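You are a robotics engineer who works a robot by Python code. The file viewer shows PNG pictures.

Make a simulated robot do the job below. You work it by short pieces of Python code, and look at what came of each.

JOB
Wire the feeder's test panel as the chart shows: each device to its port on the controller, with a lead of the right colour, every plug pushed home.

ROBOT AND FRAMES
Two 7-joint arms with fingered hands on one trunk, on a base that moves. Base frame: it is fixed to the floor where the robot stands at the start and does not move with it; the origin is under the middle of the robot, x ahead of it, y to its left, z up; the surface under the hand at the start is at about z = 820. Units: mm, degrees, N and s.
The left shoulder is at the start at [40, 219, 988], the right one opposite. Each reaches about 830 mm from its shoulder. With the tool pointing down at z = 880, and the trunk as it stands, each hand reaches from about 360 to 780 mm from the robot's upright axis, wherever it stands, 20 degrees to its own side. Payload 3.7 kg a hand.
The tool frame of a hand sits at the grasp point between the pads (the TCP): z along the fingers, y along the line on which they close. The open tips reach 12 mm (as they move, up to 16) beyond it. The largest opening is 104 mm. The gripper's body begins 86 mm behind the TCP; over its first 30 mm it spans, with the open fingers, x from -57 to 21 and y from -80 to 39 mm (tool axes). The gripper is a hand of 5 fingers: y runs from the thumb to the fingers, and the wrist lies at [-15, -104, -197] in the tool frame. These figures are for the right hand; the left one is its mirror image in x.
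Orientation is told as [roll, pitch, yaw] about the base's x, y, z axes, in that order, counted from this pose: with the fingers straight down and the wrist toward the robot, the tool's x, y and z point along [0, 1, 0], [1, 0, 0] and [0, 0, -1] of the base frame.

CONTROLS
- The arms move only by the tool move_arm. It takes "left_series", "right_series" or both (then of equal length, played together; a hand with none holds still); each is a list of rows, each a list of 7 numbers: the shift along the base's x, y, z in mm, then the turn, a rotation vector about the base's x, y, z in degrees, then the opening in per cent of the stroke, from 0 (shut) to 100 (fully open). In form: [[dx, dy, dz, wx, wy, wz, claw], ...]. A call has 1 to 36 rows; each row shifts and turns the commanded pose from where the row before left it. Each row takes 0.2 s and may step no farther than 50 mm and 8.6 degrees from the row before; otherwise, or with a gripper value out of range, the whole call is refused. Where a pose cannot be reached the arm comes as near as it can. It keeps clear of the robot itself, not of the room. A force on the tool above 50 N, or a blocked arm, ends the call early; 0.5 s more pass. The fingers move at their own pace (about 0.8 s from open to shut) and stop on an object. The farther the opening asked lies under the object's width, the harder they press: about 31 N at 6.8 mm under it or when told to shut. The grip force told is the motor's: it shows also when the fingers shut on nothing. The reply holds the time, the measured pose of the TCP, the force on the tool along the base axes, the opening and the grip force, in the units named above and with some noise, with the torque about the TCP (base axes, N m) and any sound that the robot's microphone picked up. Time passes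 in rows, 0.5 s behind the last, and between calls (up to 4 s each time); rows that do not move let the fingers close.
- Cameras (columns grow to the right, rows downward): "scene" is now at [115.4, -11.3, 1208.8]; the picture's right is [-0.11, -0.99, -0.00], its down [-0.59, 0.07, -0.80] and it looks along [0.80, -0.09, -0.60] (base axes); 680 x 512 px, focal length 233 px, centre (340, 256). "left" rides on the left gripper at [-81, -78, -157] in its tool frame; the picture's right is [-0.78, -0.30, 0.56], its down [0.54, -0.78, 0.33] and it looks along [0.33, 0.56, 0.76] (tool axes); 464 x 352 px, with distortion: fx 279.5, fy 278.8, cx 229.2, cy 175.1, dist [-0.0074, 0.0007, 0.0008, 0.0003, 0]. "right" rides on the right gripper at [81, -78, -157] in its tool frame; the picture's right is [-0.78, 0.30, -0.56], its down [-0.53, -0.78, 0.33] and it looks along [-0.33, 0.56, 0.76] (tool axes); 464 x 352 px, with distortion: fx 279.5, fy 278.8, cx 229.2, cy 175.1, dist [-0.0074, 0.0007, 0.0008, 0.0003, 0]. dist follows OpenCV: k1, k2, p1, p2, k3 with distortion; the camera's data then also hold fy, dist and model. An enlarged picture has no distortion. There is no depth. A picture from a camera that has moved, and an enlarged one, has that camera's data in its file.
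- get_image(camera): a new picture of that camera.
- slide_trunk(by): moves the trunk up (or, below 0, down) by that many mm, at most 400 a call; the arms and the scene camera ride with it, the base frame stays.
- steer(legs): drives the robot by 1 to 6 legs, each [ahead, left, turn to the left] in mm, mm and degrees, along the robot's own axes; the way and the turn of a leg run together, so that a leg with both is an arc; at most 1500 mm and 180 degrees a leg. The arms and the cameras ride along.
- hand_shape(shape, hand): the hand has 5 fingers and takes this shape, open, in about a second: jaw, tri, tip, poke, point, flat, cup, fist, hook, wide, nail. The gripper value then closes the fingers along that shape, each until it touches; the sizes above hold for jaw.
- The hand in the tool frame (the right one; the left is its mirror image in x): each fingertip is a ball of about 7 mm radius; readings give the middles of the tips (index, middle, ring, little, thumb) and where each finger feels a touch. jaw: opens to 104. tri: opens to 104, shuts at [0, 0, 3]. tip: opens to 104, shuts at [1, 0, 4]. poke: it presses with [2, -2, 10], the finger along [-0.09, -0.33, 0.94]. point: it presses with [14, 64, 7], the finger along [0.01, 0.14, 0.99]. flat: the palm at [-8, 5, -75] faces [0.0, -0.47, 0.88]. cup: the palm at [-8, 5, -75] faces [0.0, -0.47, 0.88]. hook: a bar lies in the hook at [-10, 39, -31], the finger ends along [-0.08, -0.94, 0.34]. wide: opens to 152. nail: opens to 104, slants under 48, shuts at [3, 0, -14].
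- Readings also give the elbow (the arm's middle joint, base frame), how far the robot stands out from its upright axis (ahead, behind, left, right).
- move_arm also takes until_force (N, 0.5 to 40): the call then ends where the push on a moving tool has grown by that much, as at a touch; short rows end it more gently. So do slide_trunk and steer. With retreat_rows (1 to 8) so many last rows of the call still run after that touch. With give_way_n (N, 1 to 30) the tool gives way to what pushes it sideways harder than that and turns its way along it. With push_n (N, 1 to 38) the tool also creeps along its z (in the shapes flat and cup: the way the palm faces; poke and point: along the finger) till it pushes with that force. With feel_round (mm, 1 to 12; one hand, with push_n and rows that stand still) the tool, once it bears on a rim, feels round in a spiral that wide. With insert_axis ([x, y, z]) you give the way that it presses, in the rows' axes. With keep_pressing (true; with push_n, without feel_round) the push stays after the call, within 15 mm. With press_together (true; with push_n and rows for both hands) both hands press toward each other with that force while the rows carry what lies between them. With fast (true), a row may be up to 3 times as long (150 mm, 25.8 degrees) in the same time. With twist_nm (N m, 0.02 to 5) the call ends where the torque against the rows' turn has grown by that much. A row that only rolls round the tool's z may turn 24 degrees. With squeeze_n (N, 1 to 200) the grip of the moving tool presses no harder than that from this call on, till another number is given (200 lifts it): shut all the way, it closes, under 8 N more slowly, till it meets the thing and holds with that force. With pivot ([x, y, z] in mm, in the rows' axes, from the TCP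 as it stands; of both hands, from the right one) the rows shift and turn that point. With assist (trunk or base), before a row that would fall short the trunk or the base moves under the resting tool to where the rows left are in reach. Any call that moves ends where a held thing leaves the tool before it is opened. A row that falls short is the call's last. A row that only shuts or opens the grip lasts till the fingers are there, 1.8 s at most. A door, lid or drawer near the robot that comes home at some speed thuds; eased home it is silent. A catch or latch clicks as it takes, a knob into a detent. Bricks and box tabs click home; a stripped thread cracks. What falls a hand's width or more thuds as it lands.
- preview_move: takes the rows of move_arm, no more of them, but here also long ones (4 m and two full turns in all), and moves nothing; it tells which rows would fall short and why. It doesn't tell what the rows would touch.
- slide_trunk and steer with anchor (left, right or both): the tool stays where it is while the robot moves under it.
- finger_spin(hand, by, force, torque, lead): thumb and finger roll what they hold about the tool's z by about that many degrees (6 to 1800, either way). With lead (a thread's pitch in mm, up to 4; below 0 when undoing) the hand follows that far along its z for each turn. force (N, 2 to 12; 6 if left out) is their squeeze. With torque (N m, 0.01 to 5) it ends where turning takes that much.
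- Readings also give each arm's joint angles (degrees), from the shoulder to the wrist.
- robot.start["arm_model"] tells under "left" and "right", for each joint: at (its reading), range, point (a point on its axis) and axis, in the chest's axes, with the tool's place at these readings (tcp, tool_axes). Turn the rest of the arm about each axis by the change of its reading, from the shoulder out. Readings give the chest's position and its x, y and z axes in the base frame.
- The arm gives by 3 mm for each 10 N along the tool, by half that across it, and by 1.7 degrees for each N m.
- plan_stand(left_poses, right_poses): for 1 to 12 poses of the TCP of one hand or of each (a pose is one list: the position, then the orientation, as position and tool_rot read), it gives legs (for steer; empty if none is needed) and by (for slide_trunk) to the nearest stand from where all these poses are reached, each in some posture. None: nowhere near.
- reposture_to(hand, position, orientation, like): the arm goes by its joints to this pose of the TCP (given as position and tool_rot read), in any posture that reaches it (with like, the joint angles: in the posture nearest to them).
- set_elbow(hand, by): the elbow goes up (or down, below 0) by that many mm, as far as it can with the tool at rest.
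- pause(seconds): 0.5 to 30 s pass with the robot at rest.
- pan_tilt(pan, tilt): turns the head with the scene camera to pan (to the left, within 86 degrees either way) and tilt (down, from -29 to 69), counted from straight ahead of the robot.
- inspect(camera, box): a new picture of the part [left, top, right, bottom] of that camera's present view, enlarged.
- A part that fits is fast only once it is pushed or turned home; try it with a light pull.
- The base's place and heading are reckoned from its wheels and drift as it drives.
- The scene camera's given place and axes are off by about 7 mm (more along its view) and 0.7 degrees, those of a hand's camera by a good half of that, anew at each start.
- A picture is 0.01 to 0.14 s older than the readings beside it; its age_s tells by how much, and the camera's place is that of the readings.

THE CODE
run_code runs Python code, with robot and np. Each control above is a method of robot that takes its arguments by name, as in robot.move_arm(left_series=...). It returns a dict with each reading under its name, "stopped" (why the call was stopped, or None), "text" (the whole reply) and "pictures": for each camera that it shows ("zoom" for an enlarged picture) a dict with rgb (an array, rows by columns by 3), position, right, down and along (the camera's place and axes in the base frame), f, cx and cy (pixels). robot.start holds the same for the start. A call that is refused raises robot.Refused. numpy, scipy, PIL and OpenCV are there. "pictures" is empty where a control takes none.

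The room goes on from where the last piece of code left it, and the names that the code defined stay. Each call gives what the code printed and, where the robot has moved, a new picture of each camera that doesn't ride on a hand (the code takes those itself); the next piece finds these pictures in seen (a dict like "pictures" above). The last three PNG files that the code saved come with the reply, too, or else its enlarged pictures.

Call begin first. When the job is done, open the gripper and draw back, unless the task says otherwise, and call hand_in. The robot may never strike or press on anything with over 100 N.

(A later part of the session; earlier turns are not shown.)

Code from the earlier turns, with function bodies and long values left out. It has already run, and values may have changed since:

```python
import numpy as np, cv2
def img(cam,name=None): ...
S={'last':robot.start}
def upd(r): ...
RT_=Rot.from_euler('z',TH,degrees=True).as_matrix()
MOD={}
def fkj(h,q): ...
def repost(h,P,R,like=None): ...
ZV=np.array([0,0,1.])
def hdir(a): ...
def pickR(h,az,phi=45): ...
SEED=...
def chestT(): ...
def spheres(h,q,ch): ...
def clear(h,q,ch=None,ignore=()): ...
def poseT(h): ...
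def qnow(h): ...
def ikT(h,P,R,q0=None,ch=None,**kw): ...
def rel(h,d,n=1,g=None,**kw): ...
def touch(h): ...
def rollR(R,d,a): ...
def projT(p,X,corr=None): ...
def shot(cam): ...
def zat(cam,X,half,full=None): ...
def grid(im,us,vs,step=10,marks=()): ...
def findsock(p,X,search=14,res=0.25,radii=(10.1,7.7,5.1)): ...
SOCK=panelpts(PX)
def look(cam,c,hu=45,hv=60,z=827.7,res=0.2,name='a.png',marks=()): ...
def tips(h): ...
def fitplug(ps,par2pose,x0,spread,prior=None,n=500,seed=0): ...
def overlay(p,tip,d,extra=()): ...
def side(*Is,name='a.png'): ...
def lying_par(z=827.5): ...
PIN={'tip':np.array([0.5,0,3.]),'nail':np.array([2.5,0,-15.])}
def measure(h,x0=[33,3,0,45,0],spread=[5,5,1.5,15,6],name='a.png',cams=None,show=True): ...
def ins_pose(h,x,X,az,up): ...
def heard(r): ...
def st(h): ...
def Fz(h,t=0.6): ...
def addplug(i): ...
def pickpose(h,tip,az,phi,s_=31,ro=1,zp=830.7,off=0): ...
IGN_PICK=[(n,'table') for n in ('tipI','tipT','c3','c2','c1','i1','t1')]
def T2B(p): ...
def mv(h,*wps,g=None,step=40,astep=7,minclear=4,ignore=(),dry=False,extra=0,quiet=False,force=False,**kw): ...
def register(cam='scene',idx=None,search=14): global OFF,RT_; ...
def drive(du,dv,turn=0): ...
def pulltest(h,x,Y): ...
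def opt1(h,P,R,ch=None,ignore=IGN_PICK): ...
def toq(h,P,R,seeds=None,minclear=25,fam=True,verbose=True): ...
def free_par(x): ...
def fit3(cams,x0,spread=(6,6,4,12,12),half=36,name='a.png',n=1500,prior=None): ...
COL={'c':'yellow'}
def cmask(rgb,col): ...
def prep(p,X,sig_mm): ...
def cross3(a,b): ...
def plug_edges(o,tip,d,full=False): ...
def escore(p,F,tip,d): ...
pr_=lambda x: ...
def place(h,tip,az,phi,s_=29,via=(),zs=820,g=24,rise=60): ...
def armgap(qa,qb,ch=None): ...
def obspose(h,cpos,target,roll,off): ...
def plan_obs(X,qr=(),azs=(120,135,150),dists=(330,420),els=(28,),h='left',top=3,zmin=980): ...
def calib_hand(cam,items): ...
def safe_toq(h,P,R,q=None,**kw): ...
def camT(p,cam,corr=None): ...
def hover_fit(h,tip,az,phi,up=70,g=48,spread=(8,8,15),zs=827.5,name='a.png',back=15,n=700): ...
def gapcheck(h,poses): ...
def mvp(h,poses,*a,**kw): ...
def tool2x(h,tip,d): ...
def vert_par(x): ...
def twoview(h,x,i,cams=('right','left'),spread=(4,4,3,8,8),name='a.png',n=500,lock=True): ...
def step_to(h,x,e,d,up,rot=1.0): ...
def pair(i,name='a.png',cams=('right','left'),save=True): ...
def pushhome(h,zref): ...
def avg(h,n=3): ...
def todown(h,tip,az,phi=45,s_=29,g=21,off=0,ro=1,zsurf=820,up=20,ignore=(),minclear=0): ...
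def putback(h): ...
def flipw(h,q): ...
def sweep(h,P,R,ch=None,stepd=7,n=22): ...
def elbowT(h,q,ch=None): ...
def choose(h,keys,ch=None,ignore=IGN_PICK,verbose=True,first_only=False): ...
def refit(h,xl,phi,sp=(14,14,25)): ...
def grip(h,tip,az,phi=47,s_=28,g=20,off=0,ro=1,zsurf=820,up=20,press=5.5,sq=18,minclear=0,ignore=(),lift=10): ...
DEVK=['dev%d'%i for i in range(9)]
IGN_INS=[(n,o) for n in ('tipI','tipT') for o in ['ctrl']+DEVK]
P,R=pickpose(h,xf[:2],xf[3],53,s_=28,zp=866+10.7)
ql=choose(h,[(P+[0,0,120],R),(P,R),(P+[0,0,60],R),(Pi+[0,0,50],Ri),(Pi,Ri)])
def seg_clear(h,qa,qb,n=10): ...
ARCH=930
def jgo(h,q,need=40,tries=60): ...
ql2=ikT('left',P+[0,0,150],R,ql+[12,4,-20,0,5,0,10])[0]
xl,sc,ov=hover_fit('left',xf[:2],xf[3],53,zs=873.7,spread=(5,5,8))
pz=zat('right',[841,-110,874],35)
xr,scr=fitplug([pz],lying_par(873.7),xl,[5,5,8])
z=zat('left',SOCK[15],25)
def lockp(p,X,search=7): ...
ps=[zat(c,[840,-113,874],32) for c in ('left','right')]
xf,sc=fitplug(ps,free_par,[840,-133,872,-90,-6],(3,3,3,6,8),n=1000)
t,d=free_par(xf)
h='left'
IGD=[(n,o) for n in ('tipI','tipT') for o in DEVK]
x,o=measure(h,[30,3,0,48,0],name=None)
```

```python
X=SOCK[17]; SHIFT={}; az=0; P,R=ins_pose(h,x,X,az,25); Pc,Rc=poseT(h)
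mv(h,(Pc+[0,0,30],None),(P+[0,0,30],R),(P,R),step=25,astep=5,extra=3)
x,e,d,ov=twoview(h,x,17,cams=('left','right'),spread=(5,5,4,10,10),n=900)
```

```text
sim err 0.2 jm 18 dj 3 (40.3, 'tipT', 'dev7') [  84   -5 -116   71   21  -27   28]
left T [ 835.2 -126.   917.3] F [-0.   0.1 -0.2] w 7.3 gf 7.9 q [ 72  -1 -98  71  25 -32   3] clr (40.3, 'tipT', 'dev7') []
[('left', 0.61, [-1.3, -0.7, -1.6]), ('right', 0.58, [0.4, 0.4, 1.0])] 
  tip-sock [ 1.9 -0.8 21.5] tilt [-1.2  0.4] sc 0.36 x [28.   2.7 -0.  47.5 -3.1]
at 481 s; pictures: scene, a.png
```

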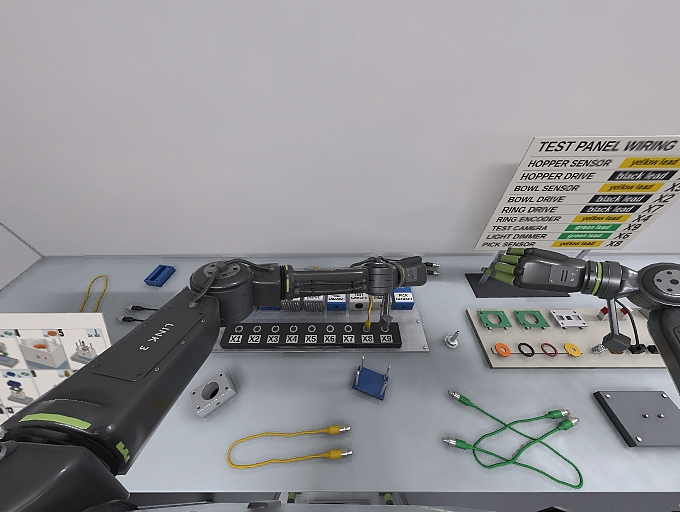

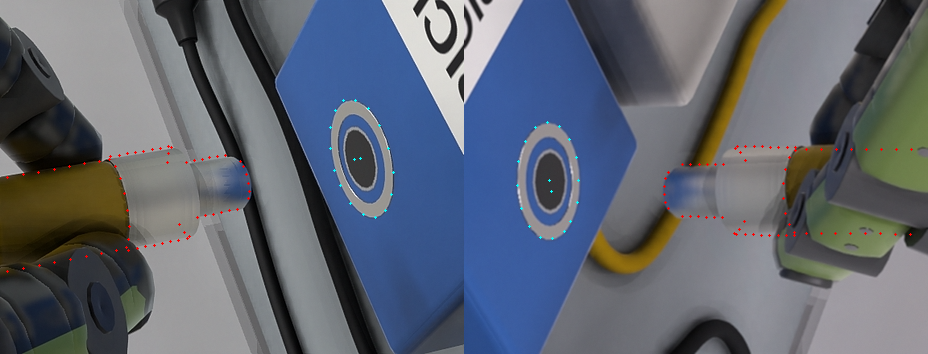

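```python
def other(h): return 'left' if h=='right' else 'right'
def servo(h,x,e,d,i,cams=None):
    cams=cams or (h,other(h))
    step_to(h,x,e,d,5); x,e,d,o=twoview(h,x,i,cams=cams,spread=(2.5,2.5,2.5,4,4),name=None)
    for k in range(3):
        step_to(h,x,e,d,2.5,rot=0.6); x,e,d,o=twoview(h,x,i,cams=cams,spread=(1.5,1.5,1.5,3,3),name=None,n=250)
        if np.linalg.norm(e[:2])<0.8: break
    side(*o,name='a.png')
    return x,e,d
def push(h,e,fmax=22,dmax=14):
    zref=poseT(h)[0][2]-e[2]; snap=False
    rel(h,[-e[0]*.8,-e[1]*.8,0],n=1)
    r=rel(h,[0,0,-(e[2]+8)],n=8,until_force=4); print('  enter depth %.1f'%(zref-poseT(h)[0][2]),heard(r),'w',r[h+'_grip_width'])
    if zref-poseT(h)[0][2]<2: return False,zref
    return push2(h,zref,fmax,dmax),zref
def push2(h,zref,fmax=22,dmax=14):
    snap=False; F=RT_.T@np.array(S['last'][h+'_wrist_force']); w0=S['last'][h+'_grip_width']
    for k in range(16):
        dep=zref-poseT(h)[0][2]
        if F[2]>fmax or dep>dmax: break
        lat=np.clip(F[:2]*0.2,-0.5,0.5)*(np.abs(F[:2])>1.5)
        r=upd(robot.move_arm(**{h+'_series':[[*map(float,RT_@np.array([lat[0],lat[1],-2.0])/2),0,0,0,0]]*2+[[0]*7]*2})); F=RT_.T@np.array(r[h+'_wrist_force'])
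        snap=any('snap' in s_ for s_ in heard(r))
        print('  push depth %.1f'%(zref-poseT(h)[0][2]),'F',F,heard(r),'w',r[h+'_grip_width'],r[h+'_gripper_force'], '' if not r['stopped'] else r['stopped'][25:70])
        if snap or r['stopped'] or r[h+'_grip_width']<w0-5: break
    return snap
x,e,d=servo(h,x,e,d,17)
snap,zref=push(h,e); pair(17,name='b.png',cams=('left','right'));
```

```text
[('left', 0.46, [-0.3, 0.5, -0.7]), ('right', 0.51, [0.5, 0.3, 1.0])] 
  tip-sock [ 0.4 -0.2  4.9] tilt [ 0.3 -0.1] sc 0.33 x [28.7  1.2 -0.2 47.4 -3. ]
[('left', 0.42, [-0.8, -0.1, -1.2]), ('right', 0.47, [0.5, 0.2, 0.9])] 
  tip-sock [ 0.4 -0.6  2.3] tilt [-0.3 -0.1] sc 0.34 x [27.7  2.6 -0.6 48.  -2.8]
  enter depth 3.8 [] w 6.6
  push depth 3.5 F [-0.7  0.4  1.3] [] w 6.5 8.0 
  push depth 6.3 F [-0.8  1.2  3.3] [] w 7.1 18.0 
  push depth 5.5 F [-1.   1.8  6.7] [] w 7.2 17.4 
  push depth 7.3 F [-0.1  0.5  8.2] [] w 7.2 17.4 
  push depth 9.9 F [-0.2  0.6 10. ] [] w 7.1 17.7 
  push depth 11.0 F [-1.6  1.5  9.3] ['heard: snap'] w 6.7 17.9
at 492 s; pictures: scene, a.png, b.png
```

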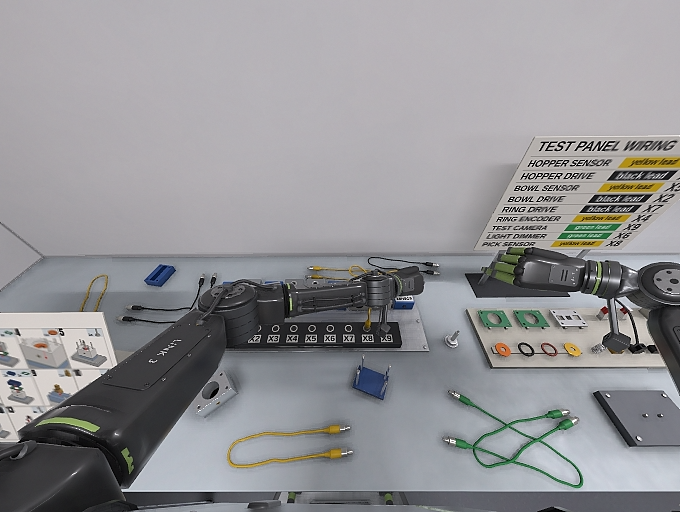

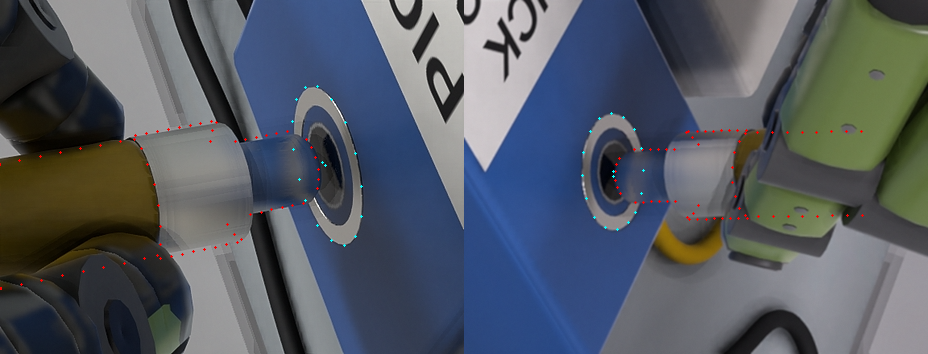

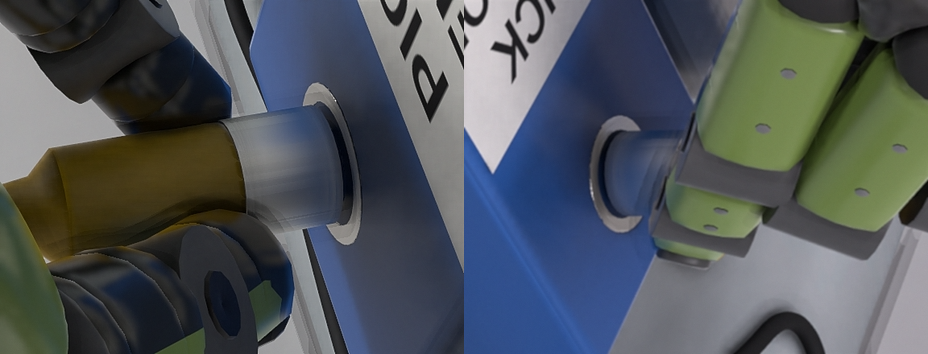

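```python
def seat(h,zref,fmax=14):
    F=Fz(h,0.5)
    for k in range(5):
        if F[2]>fmax or zref-poseT(h)[0][2]>14: break
        r=upd(robot.move_arm(**{h+'_series':[[0,0,-1,0,0,0,0]]*2+[[0]*7]*2})); F=RT_.T@np.array(r[h+'_wrist_force'])
    print('  seat depth %.1f'%(zref-poseT(h)[0][2]),'F',F,'w',S['last'][h+'_grip_width']); return F
def pull(h,zref,F):
    for k in range(10):
        if F[2]<-2.5 or zref-poseT(h)[0][2]<5: break
        dz=float(np.clip((F[2]+3.5)/1.8,1,7))
        r=upd(robot.move_arm(**{h+'_series':[[0,0,dz/2,0,0,0,0]]*2+[[0]*7]*2})); F=RT_.T@np.array(r[h+'_wrist_force'])
    print('  pull depth %.1f'%(zref-poseT(h)[0][2]),'F',F,heard(S['last'])); rel(h,[0,0,-1.5])
F=seat(h,zref); a=pair(17,cams=('left','right'),save=False); pull(h,zref,F); b=pair(17,cams=('left','right'),save=False); side(a[0],b[0],b[1])
```

```text
seat depth 13.5 F [ 1.3  4.8 16.6] w 7.1
  pull depth 11.1 F [ 0.   2.5 -3.5] []
at 500 s; pictures: scene, a.png
```

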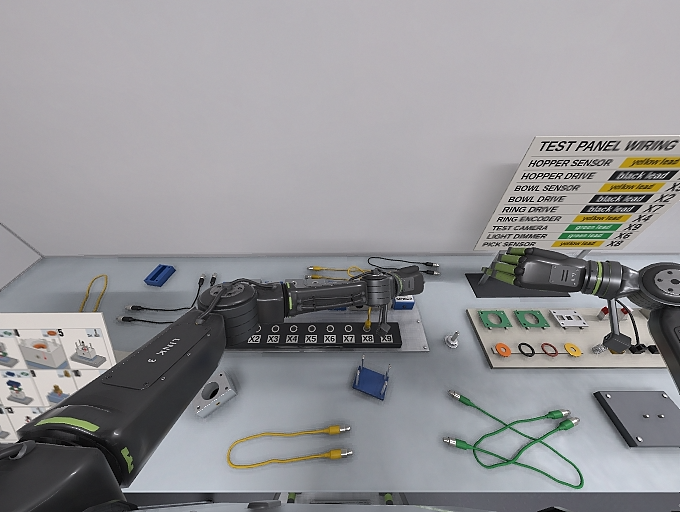

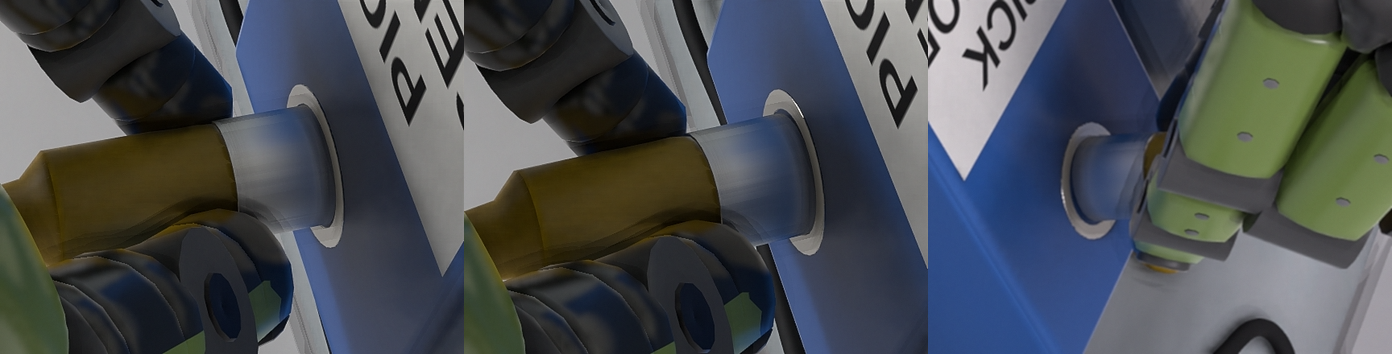

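```python
def release(h,i,g=30,far=(45,75)):
    rel(h,[0,0,0],g=g); P,R=poseT(h); e=R[:,2]*[1,1,0]; e/=np.linalg.norm(e)
    mv(h,(P-e*20+ZV*22,None),(P-e*far[0]+ZV*far[1],None),ignore=IGN_INS,step=15,quiet=True,minclear=0,until_force=6); addplug(i); st(h)
release(h,17)
side(zat('right',[780,-80,920],130)['rgb'],img('left')['rgb'])
```

```text
left T [ 786.9 -122.8  959.1] F [-0.6  0.  -0.8] w 31.8 gf 0.0 q [ 70   3 -91  88  21 -46   2] clr (51.2, 'tipT', 'plug17') []
at 505 s; pictures: scene, a.png
```

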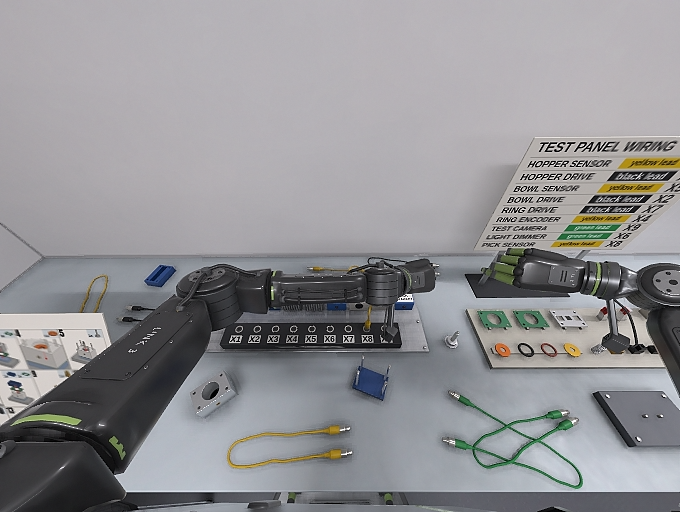

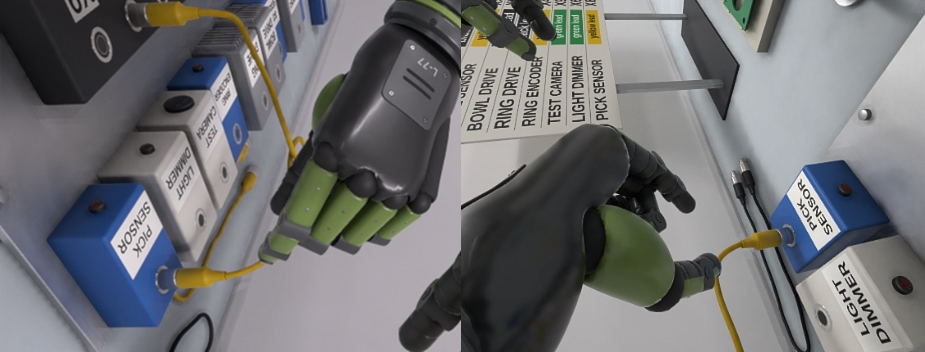

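```python
P=poseT(h)[0]; mv(h,(P+[-50,0,50],None),(P+[-120,40,170],None),step=20,until_force=6)
side(zat('right',[780,-40,900],170)['rgb'],zat('scene',[780,-30,880],170)['rgb'])
```

```text
sim err 0.0 jm 23 dj 3 (64.6, 'cam', 'post3') [ 84   6 -78 121  36 -77   8]
left T [ 668.1  -83.6 1130.8] F [-0.2  0.2 -0.1] w 31.8 gf 0.0 q [ 84   6 -77 120  36 -78   8] clr (156.9, 'upper', 'sign') []
at 514 s; pictures: scene, a.png
```

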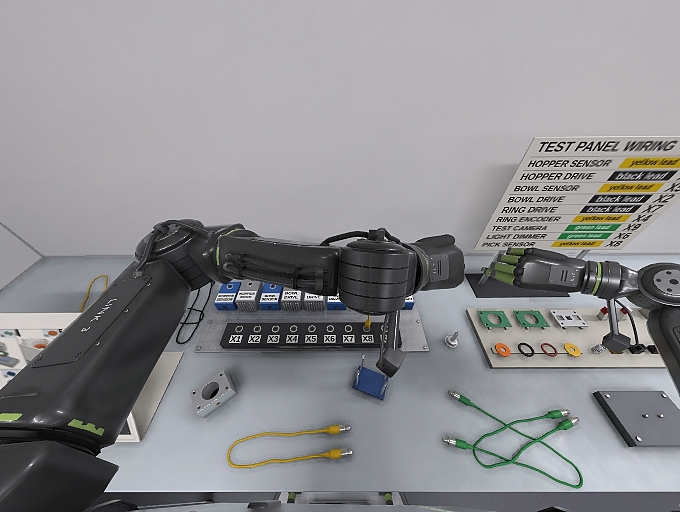

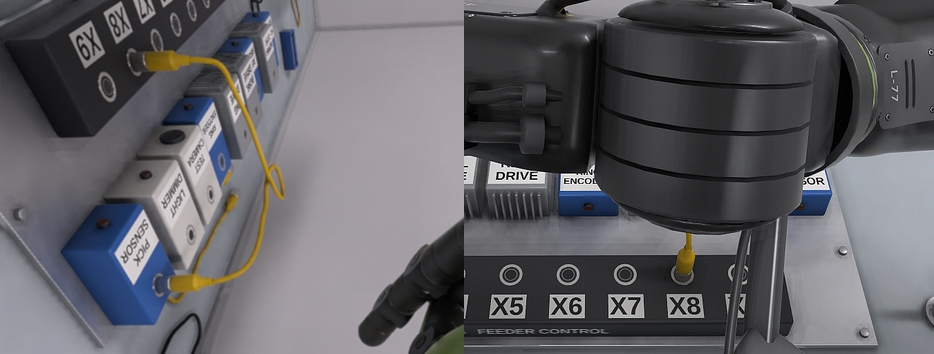

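```python
ARCH=1010
def goq(h,P,R,keys=(),need=40,**kw):
    q=choose(h,[(P,R)]+list(keys),verbose=False,**kw)
    if q is None: raise RuntimeError('no posture')
    jgo(h,q,need=need)
goq('left',[600,420,1250],pickR('left',-90,70))
p,im,us,vs=look('scene',[880,-30],hu=115,hv=300,z=824,name='a.png',res=0.6)
side(zat('scene',[780,0,900],150)['rgb'],name='b.png')
```

```text
via [ 83  62 -44 110  79 -78  24] 70
left T [ 599.1  420.9 1251.2] F [-0.9  0.2 -0.1] w 31.8 gf 0.0 q [ 51 111 -19 118 122 -71  28] clr (168.3, 'tipT', 'sign') []
at 519 s; pictures: scene, a.png, b.png
```

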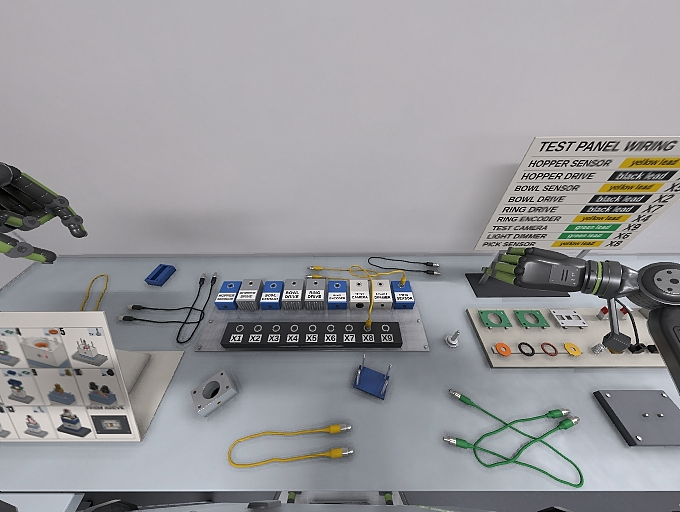

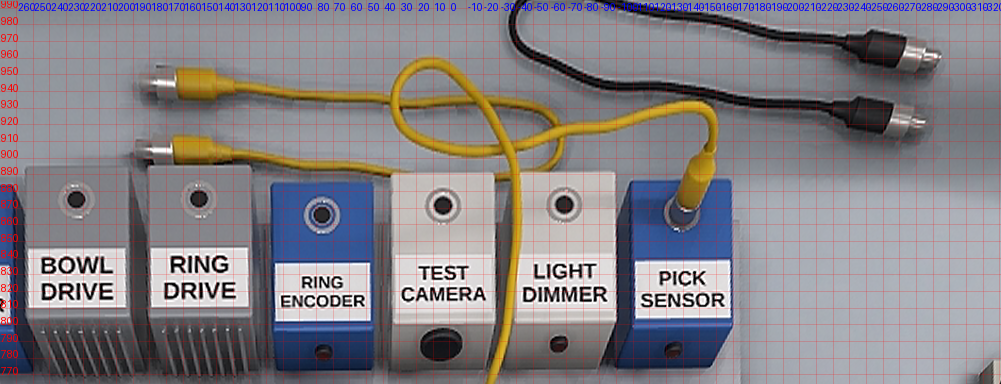

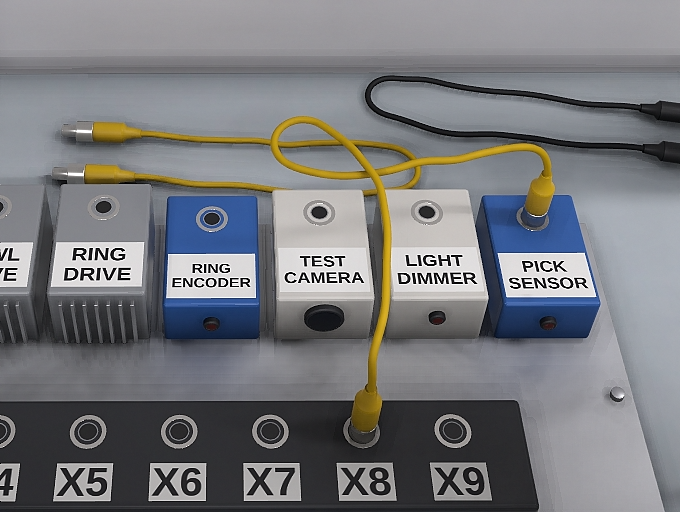

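```python
goq('right',[620,-260,1130],pickR('right',75,55))
drive(-165,0); register()
COL['c']='green'; p,im,us,vs=look('scene',[480,-310],hu=120,hv=190,z=823,name=None,res=0.45); grid(im,us,vs,step=20).save('a.png')
```

```text
right T [ 619.8 -260.2 1130.5] F [-0.  -0.7  0.4] w 19.3 gf 0.0 q [ 46 121 -48 135 111 -28  44] clr (186.8, 'i2', 'chart') []
clear [(166.9, 'tipI', 'sign'), (186.8, 'i2', 'chart')]
None [] chest [ 105.8   67.7 1229.8]
register n 16 shift [ 1.9 -0.7] rot -0.02 res 0.17
at 528 s; pictures: scene, a.png
```

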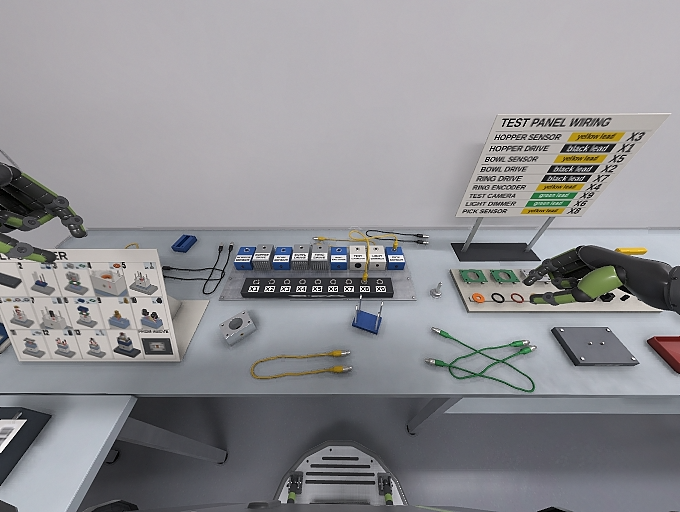

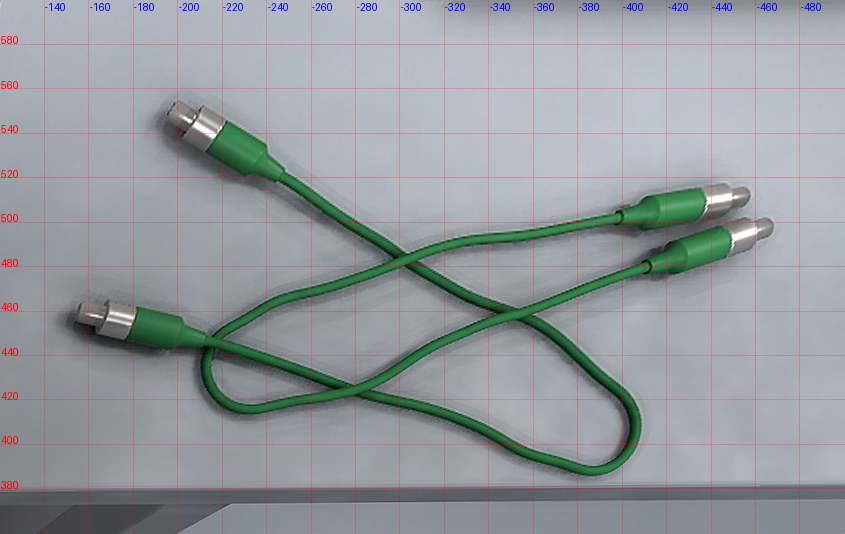

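```python
side(zat('scene',[440,-240,825],45)['rgb'],zat('scene',[470,-325,825],45)['rgb'])
```

```text
at 528 s; pictures: a.png
```

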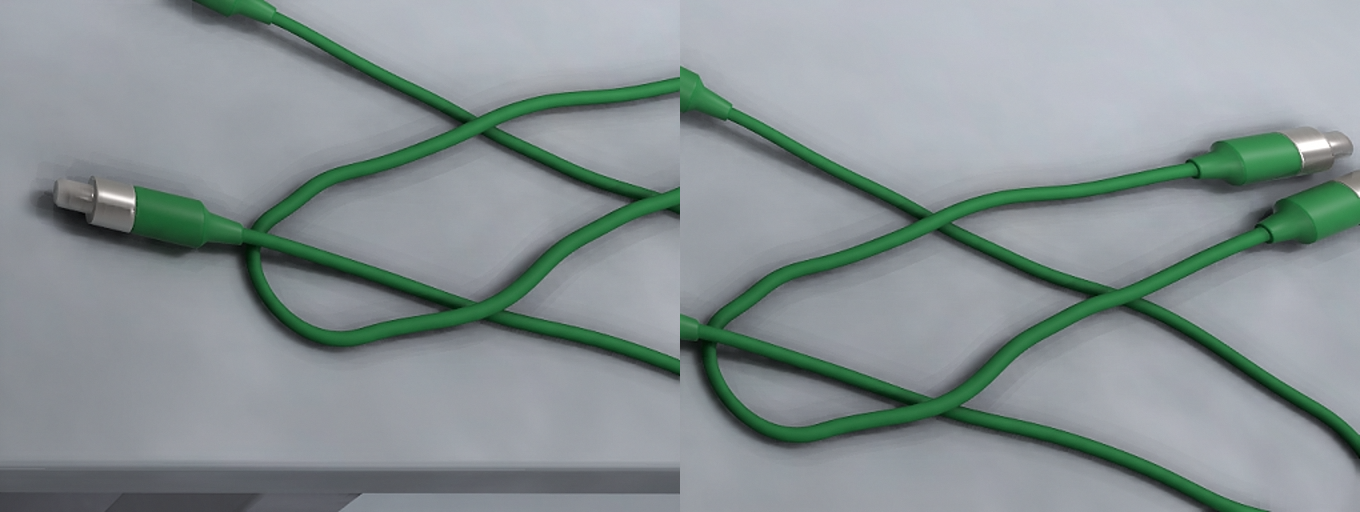

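```python
h='right'
P,R=pickpose(h,[458,-156],78,70)
goq(h,P+[0,0,140],R,keys=[(P,R),(P+[-5,-70,0],R)])
xl,sc,ov=hover_fit(h,[458,-156],78,70)
if sc>0.5:
    w=grip(h,xl[:2],xl[2],phi=70,sq=12)
    P=poseT(h)[0]; mv(h,(P+[-2,-35,4],None),(P+[-8,-72,2],None),step=15,ignore=IGN_PICK)
    rel(h,[0,0,-16],n=8,until_force=2); rel(h,[0,0,0],g=20); rel(h,[0,0,70],n=3); mv(h,(poseT(h)[0]+[80,0,60],None),quiet=True)
    side(zat('scene',[460,-300,825],130)['rgb'],name='b.png')
```

```text
Traceback (most recent call last):
  File "code97", line 4, in <module>
    goq(h,P+[0,0,140],R,keys=[(P,R),(P+[-5,-70,0],R)])
    ~~~^^^^^^^^^^^^^^^^^^^^^^^^^^^^^^^^^^^^^^^^^^^^^^^
  File "code94", line 5, in goq
    if q is None: raise RuntimeError('no posture')
                  ^^^^^^^^^^^^^^^^^^^^^^^^^^^^^^^^
RuntimeError: no posture
at 528 s; pictures: none, as the robot has not moved
```

```python
print(opt1(h,P,R),opt1(h,P+[0,0,140],R),len(sweep(h,P+[0,0,140],R)))
for q0 in SEED[h]: print(ikT(h,P+[0,0,140],R,q0))
```

```text
[(15, [9, 76, -54, 129, 8, -42, 99], (47.0, 't2', 'table'))] [] 0
(array([ 31.1,  92. , -52.2, 141. ,  44.1, -46.1,  85.4]), np.float64(13.37200693944975))
(array([ 33.9,  91.9, -55. , 141. ,  44.1, -46.2,  85.3]), np.float64(13.37179978480713))
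(array([ 33.2,  91.9, -54.3, 141. ,  44.1, -46.2,  85.3]), np.float64(13.37184047998289))
(array([-12.9,  50.9,  12. , 141. ,  49.1, -78.8,  52. ]), np.float64(13.417432117159745))
(array([   9.5,  -13.6,   37.4,  141. , -161. ,  112. ,  169. ]), np.float64(26.097987934391362))
(array([  34.7,   91.9,  -55.8,  141. , -135.8,   46.3,  -94.8]), np.float64(13.449004442017657))
at 528 s; pictures: none, as the robot has not moved
```

```python
drive(-50,0)
P,R=pickpose(h,[458,-156],78,65)
goq(h,P+[0,0,130],R,keys=[(P,R),(P+[-5,-70,0],R)])
xl,sc,ov=hover_fit(h,[458,-156],78,65)
if sc>0.5:
    w=grip(h,xl[:2],xl[2],phi=65,sq=12)
    P=poseT(h)[0]; mv(h,(P+[-2,-35,4],None),(P+[-8,-72,2],None),step=15,ignore=IGN_PICK)
    rel(h,[0,0,-16],n=8,until_force=2); rel(h,[0,0,0],g=20); rel(h,[0,0,70],n=3); mv(h,(poseT(h)[0]+[100,0,60],None),quiet=True)
    side(zat('scene',[460,-300,825],130)['rgb'],name='b.png')
```

```text
clear [(216.4, 'tipI', 'sign'), (297.2, 'tipI', 'spindle')]
None [] chest [  57.4   66.3 1228.8]
right T [ 451.5 -187.9  962.9] F [-0.3  0.6  0.9] w 19.3 gf 0.1 q [ -7  57   2 134  48 -67  59] clr (134.9, 'tipI', 'table') []
lying [ 460.7 -153.1   76.9] 0.68
down err [-0.3  0.3  0.1] None True F [ 0.3 -0.7  1.3]
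w 9.2 9.5 lifted w 8.6 gf 5.4 tips [[1.0, 12.9, 3.6], [0.4, -11.5, 3.2]] touch [[1.0, 8.5, 3.8], [-0.4, -5.8, 3.6]]
sim err 0.0 jm 24 dj 3 (51.5, 'c4', 'table') [-22  56   0 116  47 -41  44]
right T [ 445.7 -255.6  841.1] F [ 0.7 -0.1  0.2] w 8.6 gf 5.4 q [-22  56   1 116  48 -42  44] clr (11.6, 'tipI', 'table') []
at 551 s; pictures: scene, a.png, b.png
```

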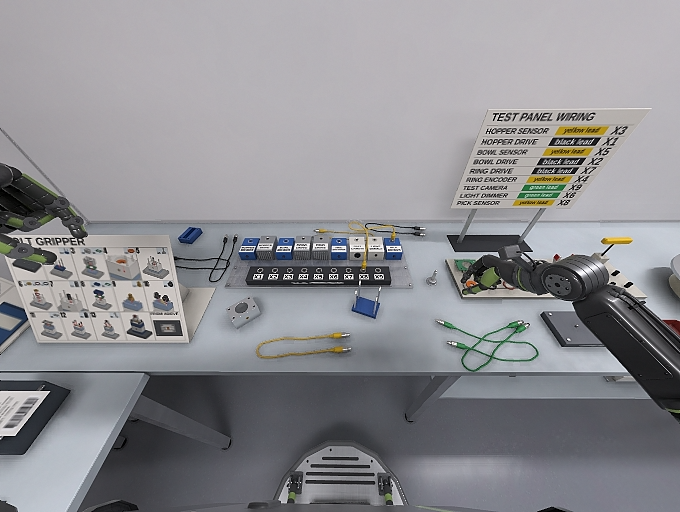

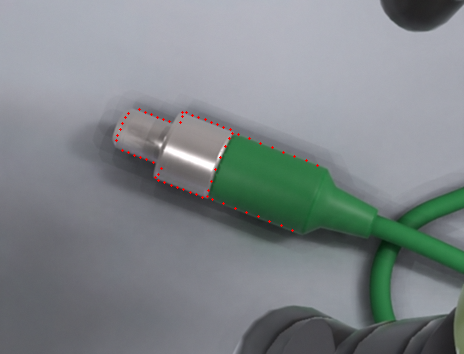

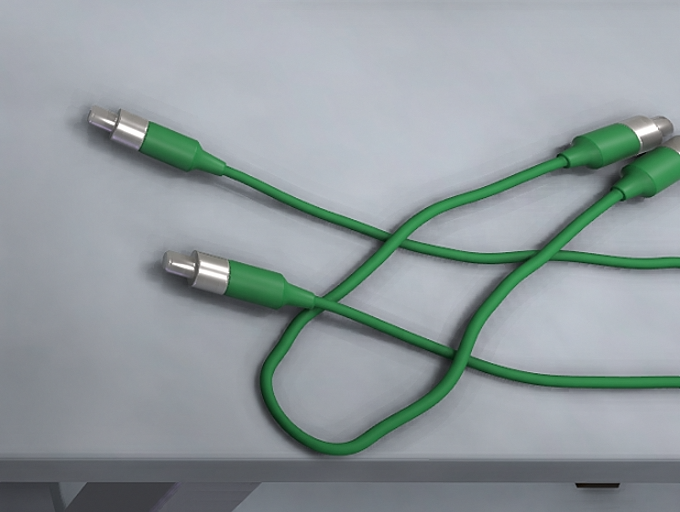

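```python
p,im,us,vs=look('scene',[480,-350],hu=110,hv=190,z=827,name=None,res=0.45); grid(im,us,vs,step=20).save('a.png')
```

```text
at 551 s; pictures: a.png
```

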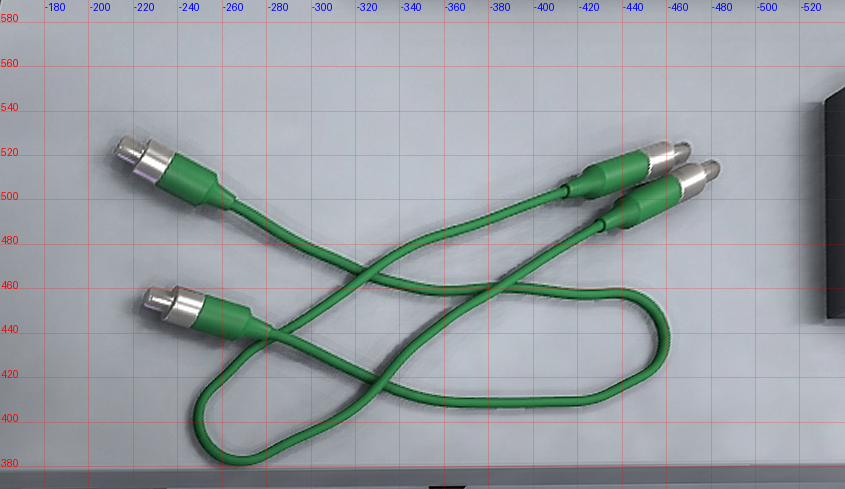

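```python
h='right'
R=pickR(h,118,90); pin=np.array([498,-452,831.])
Rup=rollR(pickR(h,95,90),hdir(95),-60)
q=choose(h,[(pin+[0,0,120],R),(pin,R),(pin+[0,60,200],R),(np.array([540,-280,1400.]),Rup)]); jgo(h,q)
mv(h,(pin+[-20,-15,70],R),g=45,extra=2)
p,im,us,vs=look('right',[503,-445],hu=40,hv=55,name='a.png')
xn,sc=fitplug([p],lying_par(),[515,-483,-62],[4,4,8]); xfar,sc2=fitplug([p],lying_par(),[523,-470,-71],[4,4,8]); print(xn,sc,xfar,sc2)
```

```text
choose 94 [ 10  57  16  82  77 -81 -42] -> [ 52  63   4 123  51 -65  28] jm,j6,cl,dj (21, 65, 136, 12)
choose 85 [  5  72   2  82  94 -65 -41] -> [  2  94  35 123  50 -40  54] jm,j6,cl,dj (21, 40, 136, 22)
right T [ 498.  -452.1  951.3] F [ 0.9 -0.3 -0.2] w 20.0 gf 0.1 q [ 10  58  16  82  78 -80 -42] clr (120.1, 'tipI', 'tray') []
sim err 0.0 jm 37 dj 4 (71.0, 'tipI', 'table') [  3  54  19  79  78 -77 -49]
right T [ 477.8 -467.7  900.3] F [ 0.4  0.  -0.2] w 46.6 gf 0.0 q [  3  54  19  79  78 -77 -49] clr (70.9, 'tipT', 'table') []
[ 513.1 -477.   -66.8] 0.6044632044050127 [ 521.7 -464.1  -74.7] 0.6270253929254035
at 554 s; pictures: scene, a.png
```

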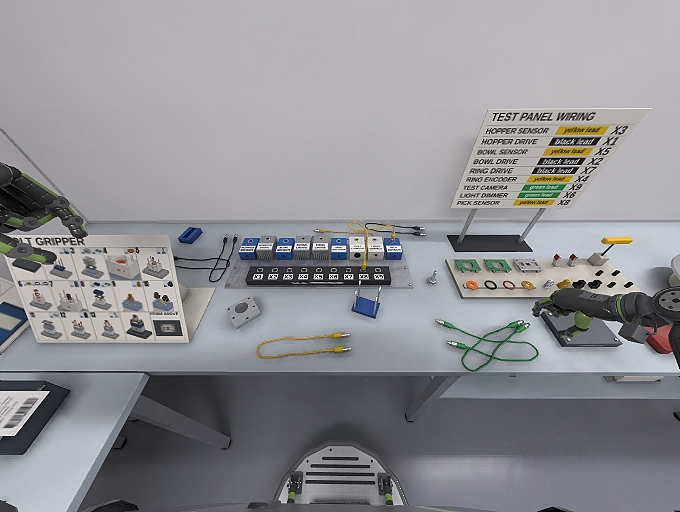

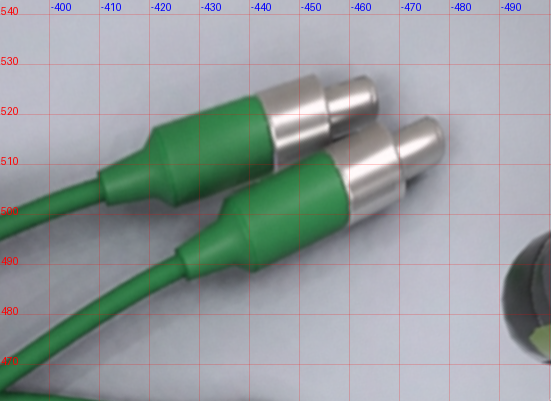

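```python
a=hdir(xn[2]); R=pickR(h,xn[2]+180,90); tip=np.array([xn[0],xn[1],0])
P1=tip-a*78+ZV*830.7-R@PIN['tip']+R[:,1]*(-5)
mv(h,(P1+[0,0,50],R),(P1+[0,0,12],R),g=15,quiet=True,extra=2,ignore=IGN_PICK)
r=rel(h,[0,0,-18],n=9,until_force=2); print(poseT(h)[0]-P1,touch(h)); rel(h,[0,0,1.5])
P2=tip-a*50+ZV*(poseT(h)[0][2])-R@PIN['tip']*[1,1,0]+R[:,1]*(-2)
mv(h,(P2,R),g=21,step=5,quiet=True,ignore=IGN_PICK,until_force=8)
P3=tip-a*27+ZV*(poseT(h)[0][2])-R@PIN['tip']*[1,1,0]+R[:,1]*(-2)
mv(h,(P3,R),g=21,step=5,quiet=True,ignore=IGN_PICK,until_force=8)
side(zat('right',P3,50)['rgb'],zat('scene',P3,60)['rgb'])
```

```text
[0.2 1.  2.1] None
at 562 s; pictures: scene, a.png
```

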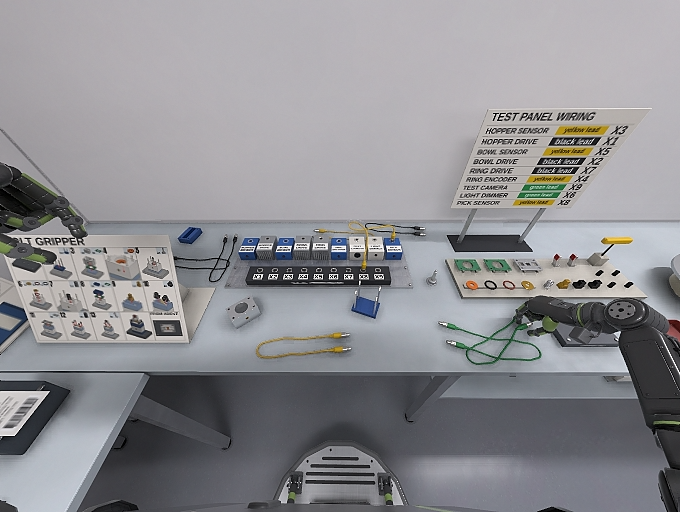

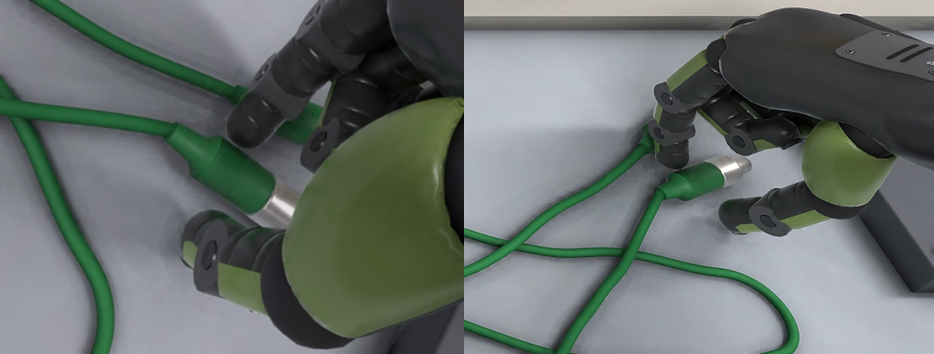

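```python
st(h); print(tips(h))
p=zat('scene',[500,-460,828],45); xn,sc=fitplug([p],lying_par(),[512,-482,-65],[10,10,15],n=1500); print(xn,sc)
p2=zat('right',[500,-460,828],45); x2,sc=fitplug([p2],lying_par(),xn+[0,5,0],[8,8,10],n=1000); print(x2,sc); side(overlay(p,*lying_par()(xn)),overlay(p2,*lying_par()(x2)))
```

```text
right T [ 501.7 -454.3  836.3] F [-0.1 -0.6  0.4] w 22.1 gf 0.1 q [  6  48  13  74  71 -68 -48] clr (7.6, 'tipI', 'table') []
(array([-0.8, 18. ,  3.9]), array([  0.2, -18.7,   3.2]))
[ 513.5 -488.7  -73.5] 0.4972721858418309
[ 517.4 -485.8  -70.7] 0.46161830387284775
at 562 s; pictures: a.png
```

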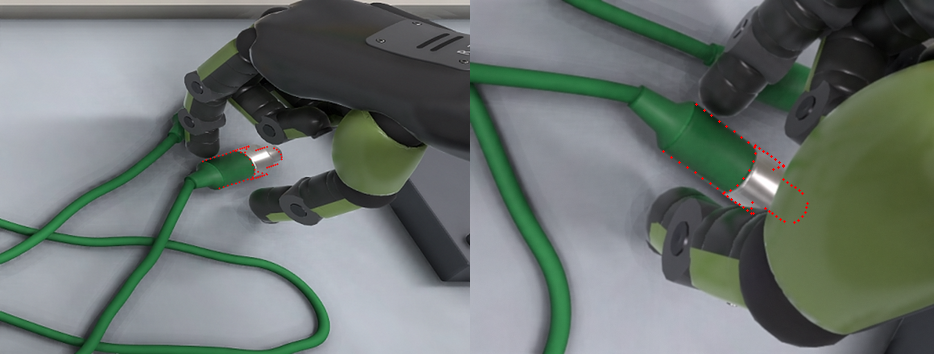

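```python
def close_here(h,press=5.5,sq=18,lift=10):
    r=rel(h,[0,0,-12],n=6,until_force=2.5); z=poseT(h)[0][2]
    r=rel(h,[0,0,0],g=0,n=5,squeeze_n=6,push_n=press,insert_axis=[0,0,-1]); w1=r[h+'_grip_width']
    r=rel(h,[0,0,0],g=0,n=4,squeeze_n=sq); w2=r[h+'_grip_width']
    rel(h,[0,0,lift],n=2); print('z',z,'w',w1,w2,'lifted',avg(h,1)); return S['last'][h+'_grip_width']
rel(h,[5,-5,0],n=3); w=close_here(h)
if w>6:
    mv(h,([510,-400,950],None),([520,-300,1060],pickR(h,100,90)),step=20)
    side(zat('scene',[480,-330,880],200)['rgb'])
```

```text
z 832.0999999999998 w 10.9 10.5 lifted w 10.0 gf 18.4 tips [[2.9, 10.8, 3.7], [0.4, -12.4, 1.1]] touch [[3.1, 6.9, 3.7], [1.0, -6.9, 1.9]]
sim err 0.0 jm 22 dj 5 (24.1, 'tipT', 'table') [ 28  55   0 113  60 -93  11]
right T [ 520.3 -299.1 1059.9] F [-1.1 -0.7 -0.3] w 9.2 gf 18.3 q [ 28  55   0 113  60 -93  11] clr (207.7, 'tipI', 'spindle') []
at 572 s; pictures: scene, a.png
```

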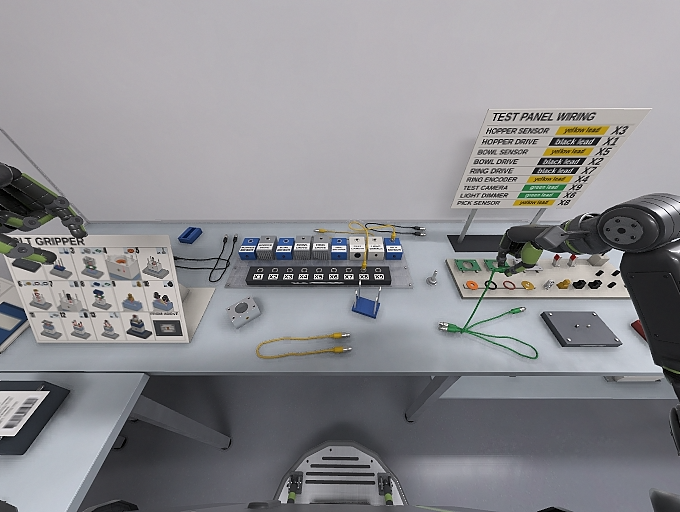

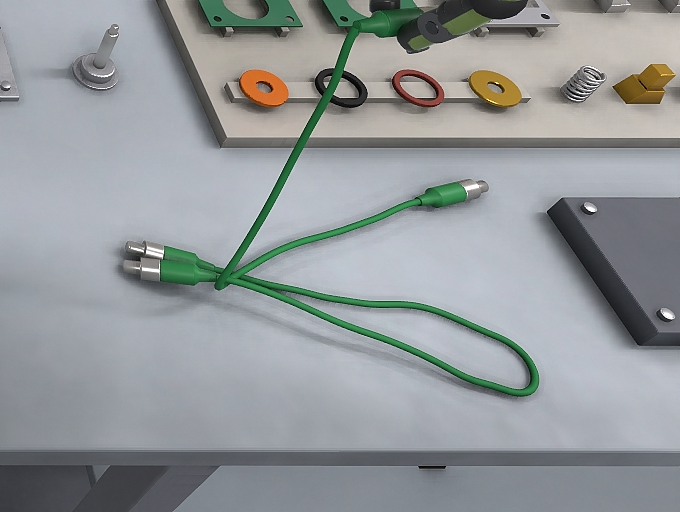

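```python
Rm=rollR(pickR(h,95,90),hdir(95),-25)
mv(h,([430,-170,1040],Rm),step=20,dry=True)
mv(h,([430,-170,1040],Rm),step=20)
a_=zat('scene',[480,-280,850],190)['rgb']
side(a_)
```

```text
sim err 48.9 jm 1 dj 50 (181.4, 'tipI', 'post2') [ 44  89 -58 143  28 -45  71]
right hand would fall short: row 6, 7, 8 (row 6: joint 4 at its end (1 is at the shoulder); short by 11.0 mm and 2.0 degrees; the last pose is in reach with the trunk moved by -250.0 mm; with assist t
sim err 48.9 jm 1 dj 50 (181.4, 'tipI', 'post2') [ 44  89 -58 143  28 -45  71]
Traceback (most recent call last):
  File "code105", line 4, in <module>
    mv(h,([430,-170,1040],Rm),step=20)
    ~~^^^^^^^^^^^^^^^^^^^^^^^^^^^^^^^^
  File "code48", line 10, in mv
    return mvp(h,poses,g,minclear,ignore,dry,extra,quiet,force,**kw)
  File "code71", line 13, in mvp
    return _mvp(h,poses,*a,**kw)
  File "code48", line 19, in mvp
    if sim['clear'][0]<minclear or (not force and (sim['err']>2 or sim['jm']<2 or sim['dj']>50)): raise RuntimeError('not run: '+ss)
                                                                                                  ^^^^^^^^^^^^^^^^^^^^^^^^^^^^^^^^^^
RuntimeError: not run: sim err 48.9 jm 1 dj 50 (181.4, 'tipI', 'post2') [ 44  89 -58 143  28 -45  71]
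at 572 s; pictures: scene
```

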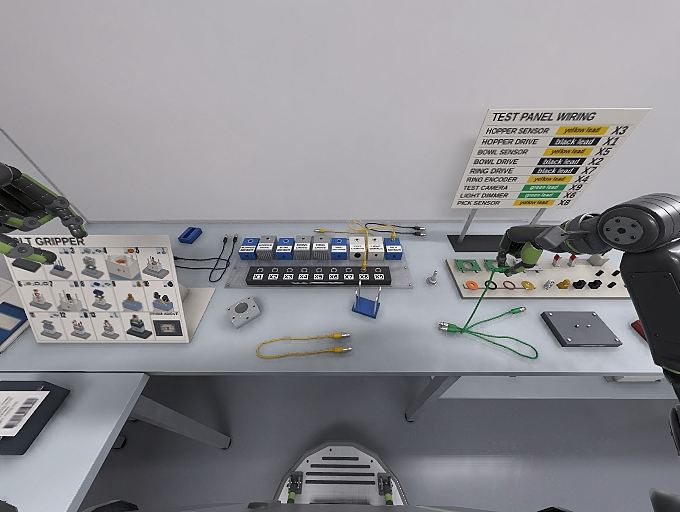

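```python
Rm=pickR(h,110,75)
mv(h,([480,-180,1030],Rm),([460,-90,1000],Rm),step=20)
side(zat('scene',[480,-250,850],190)['rgb'])
```

```text
sim err 0.0 jm 13 dj 3 (91.7, 'tipI', 'post2') [ 23  37 -14 131  53 -92  29]
right T [459.7 -89.9 999.7] F [-0.6  0.9 -0.5] w 9.0 gf 18.1 q [ 22  37 -14 131  53 -92  29] clr (91.9, 'tipI', 'post2') []
at 575 s; pictures: scene, a.png
```

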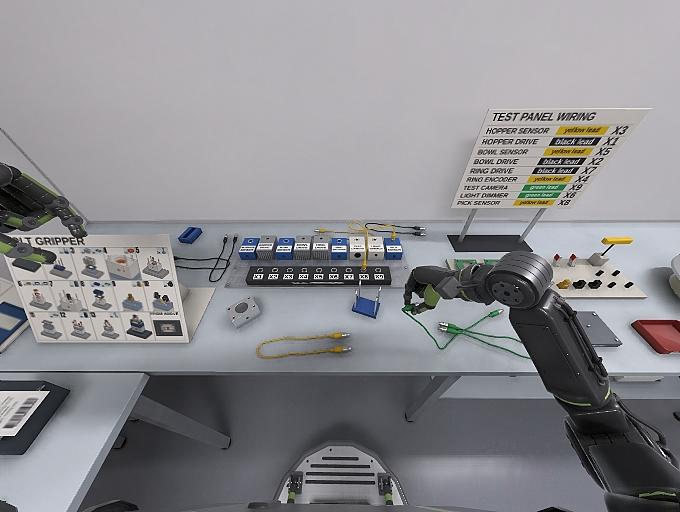

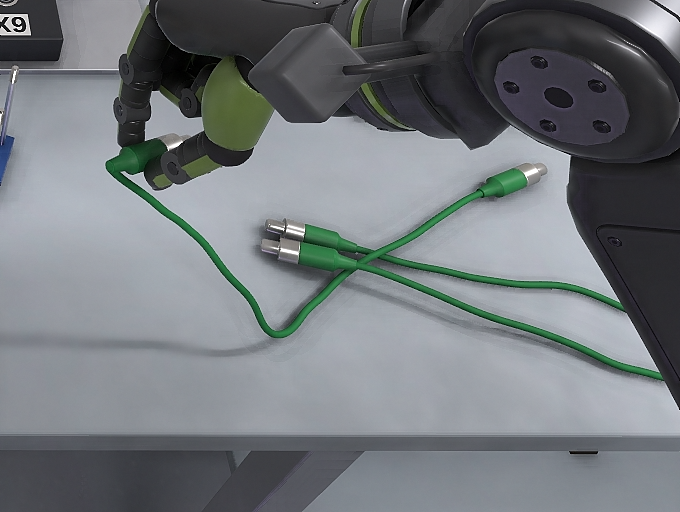

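```python
mv(h,([450,20,980],None),([460,120,970],pickR(h,100,65)),step=20)
side(zat('scene',[480,-180,830],190)['rgb'],img('right')['rgb'])
```

```text
sim err 0.0 jm 12 dj 3 (74.8, 'tipI', 'post2') [ 26   8 -41 122  18 -92  52]
right T [460.1 121.6 969. ] F [-0.2 -0.3 -1.3] w 9.6 gf 17.8 q [ 31  12 -46 123  21 -90  59] clr (96.4, 'c3', 'post0') []
at 578 s; pictures: scene, a.png
```

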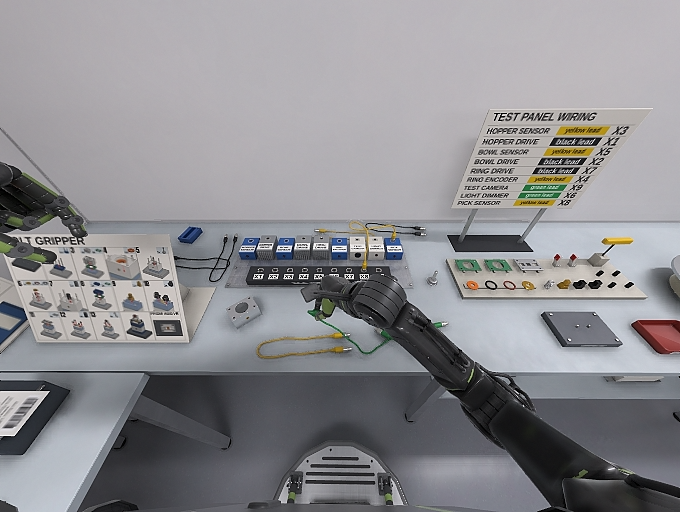

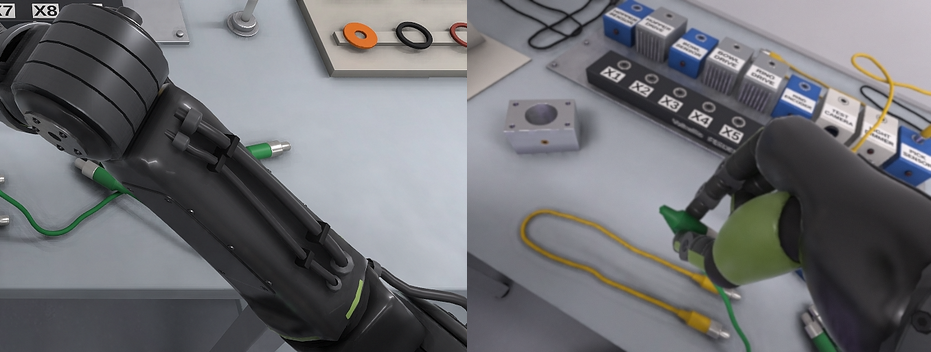

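```python
st('left'); pl=shot('left'); print(projT(pl,np.array([470,-120,825.])))
side(zat('left',[470,-120,825],200)['rgb'],name='a.png')
```

```text
left T [ 384.6  423.4 1249.9] F [-0.4  1.4  0.1] w 31.8 gf 0.1 q [ 51 111 -19 118 122 -71  28] clr (251.7, 'tipI', 'sign') []
[517.9 160.8]
at 578 s; pictures: a.png
```

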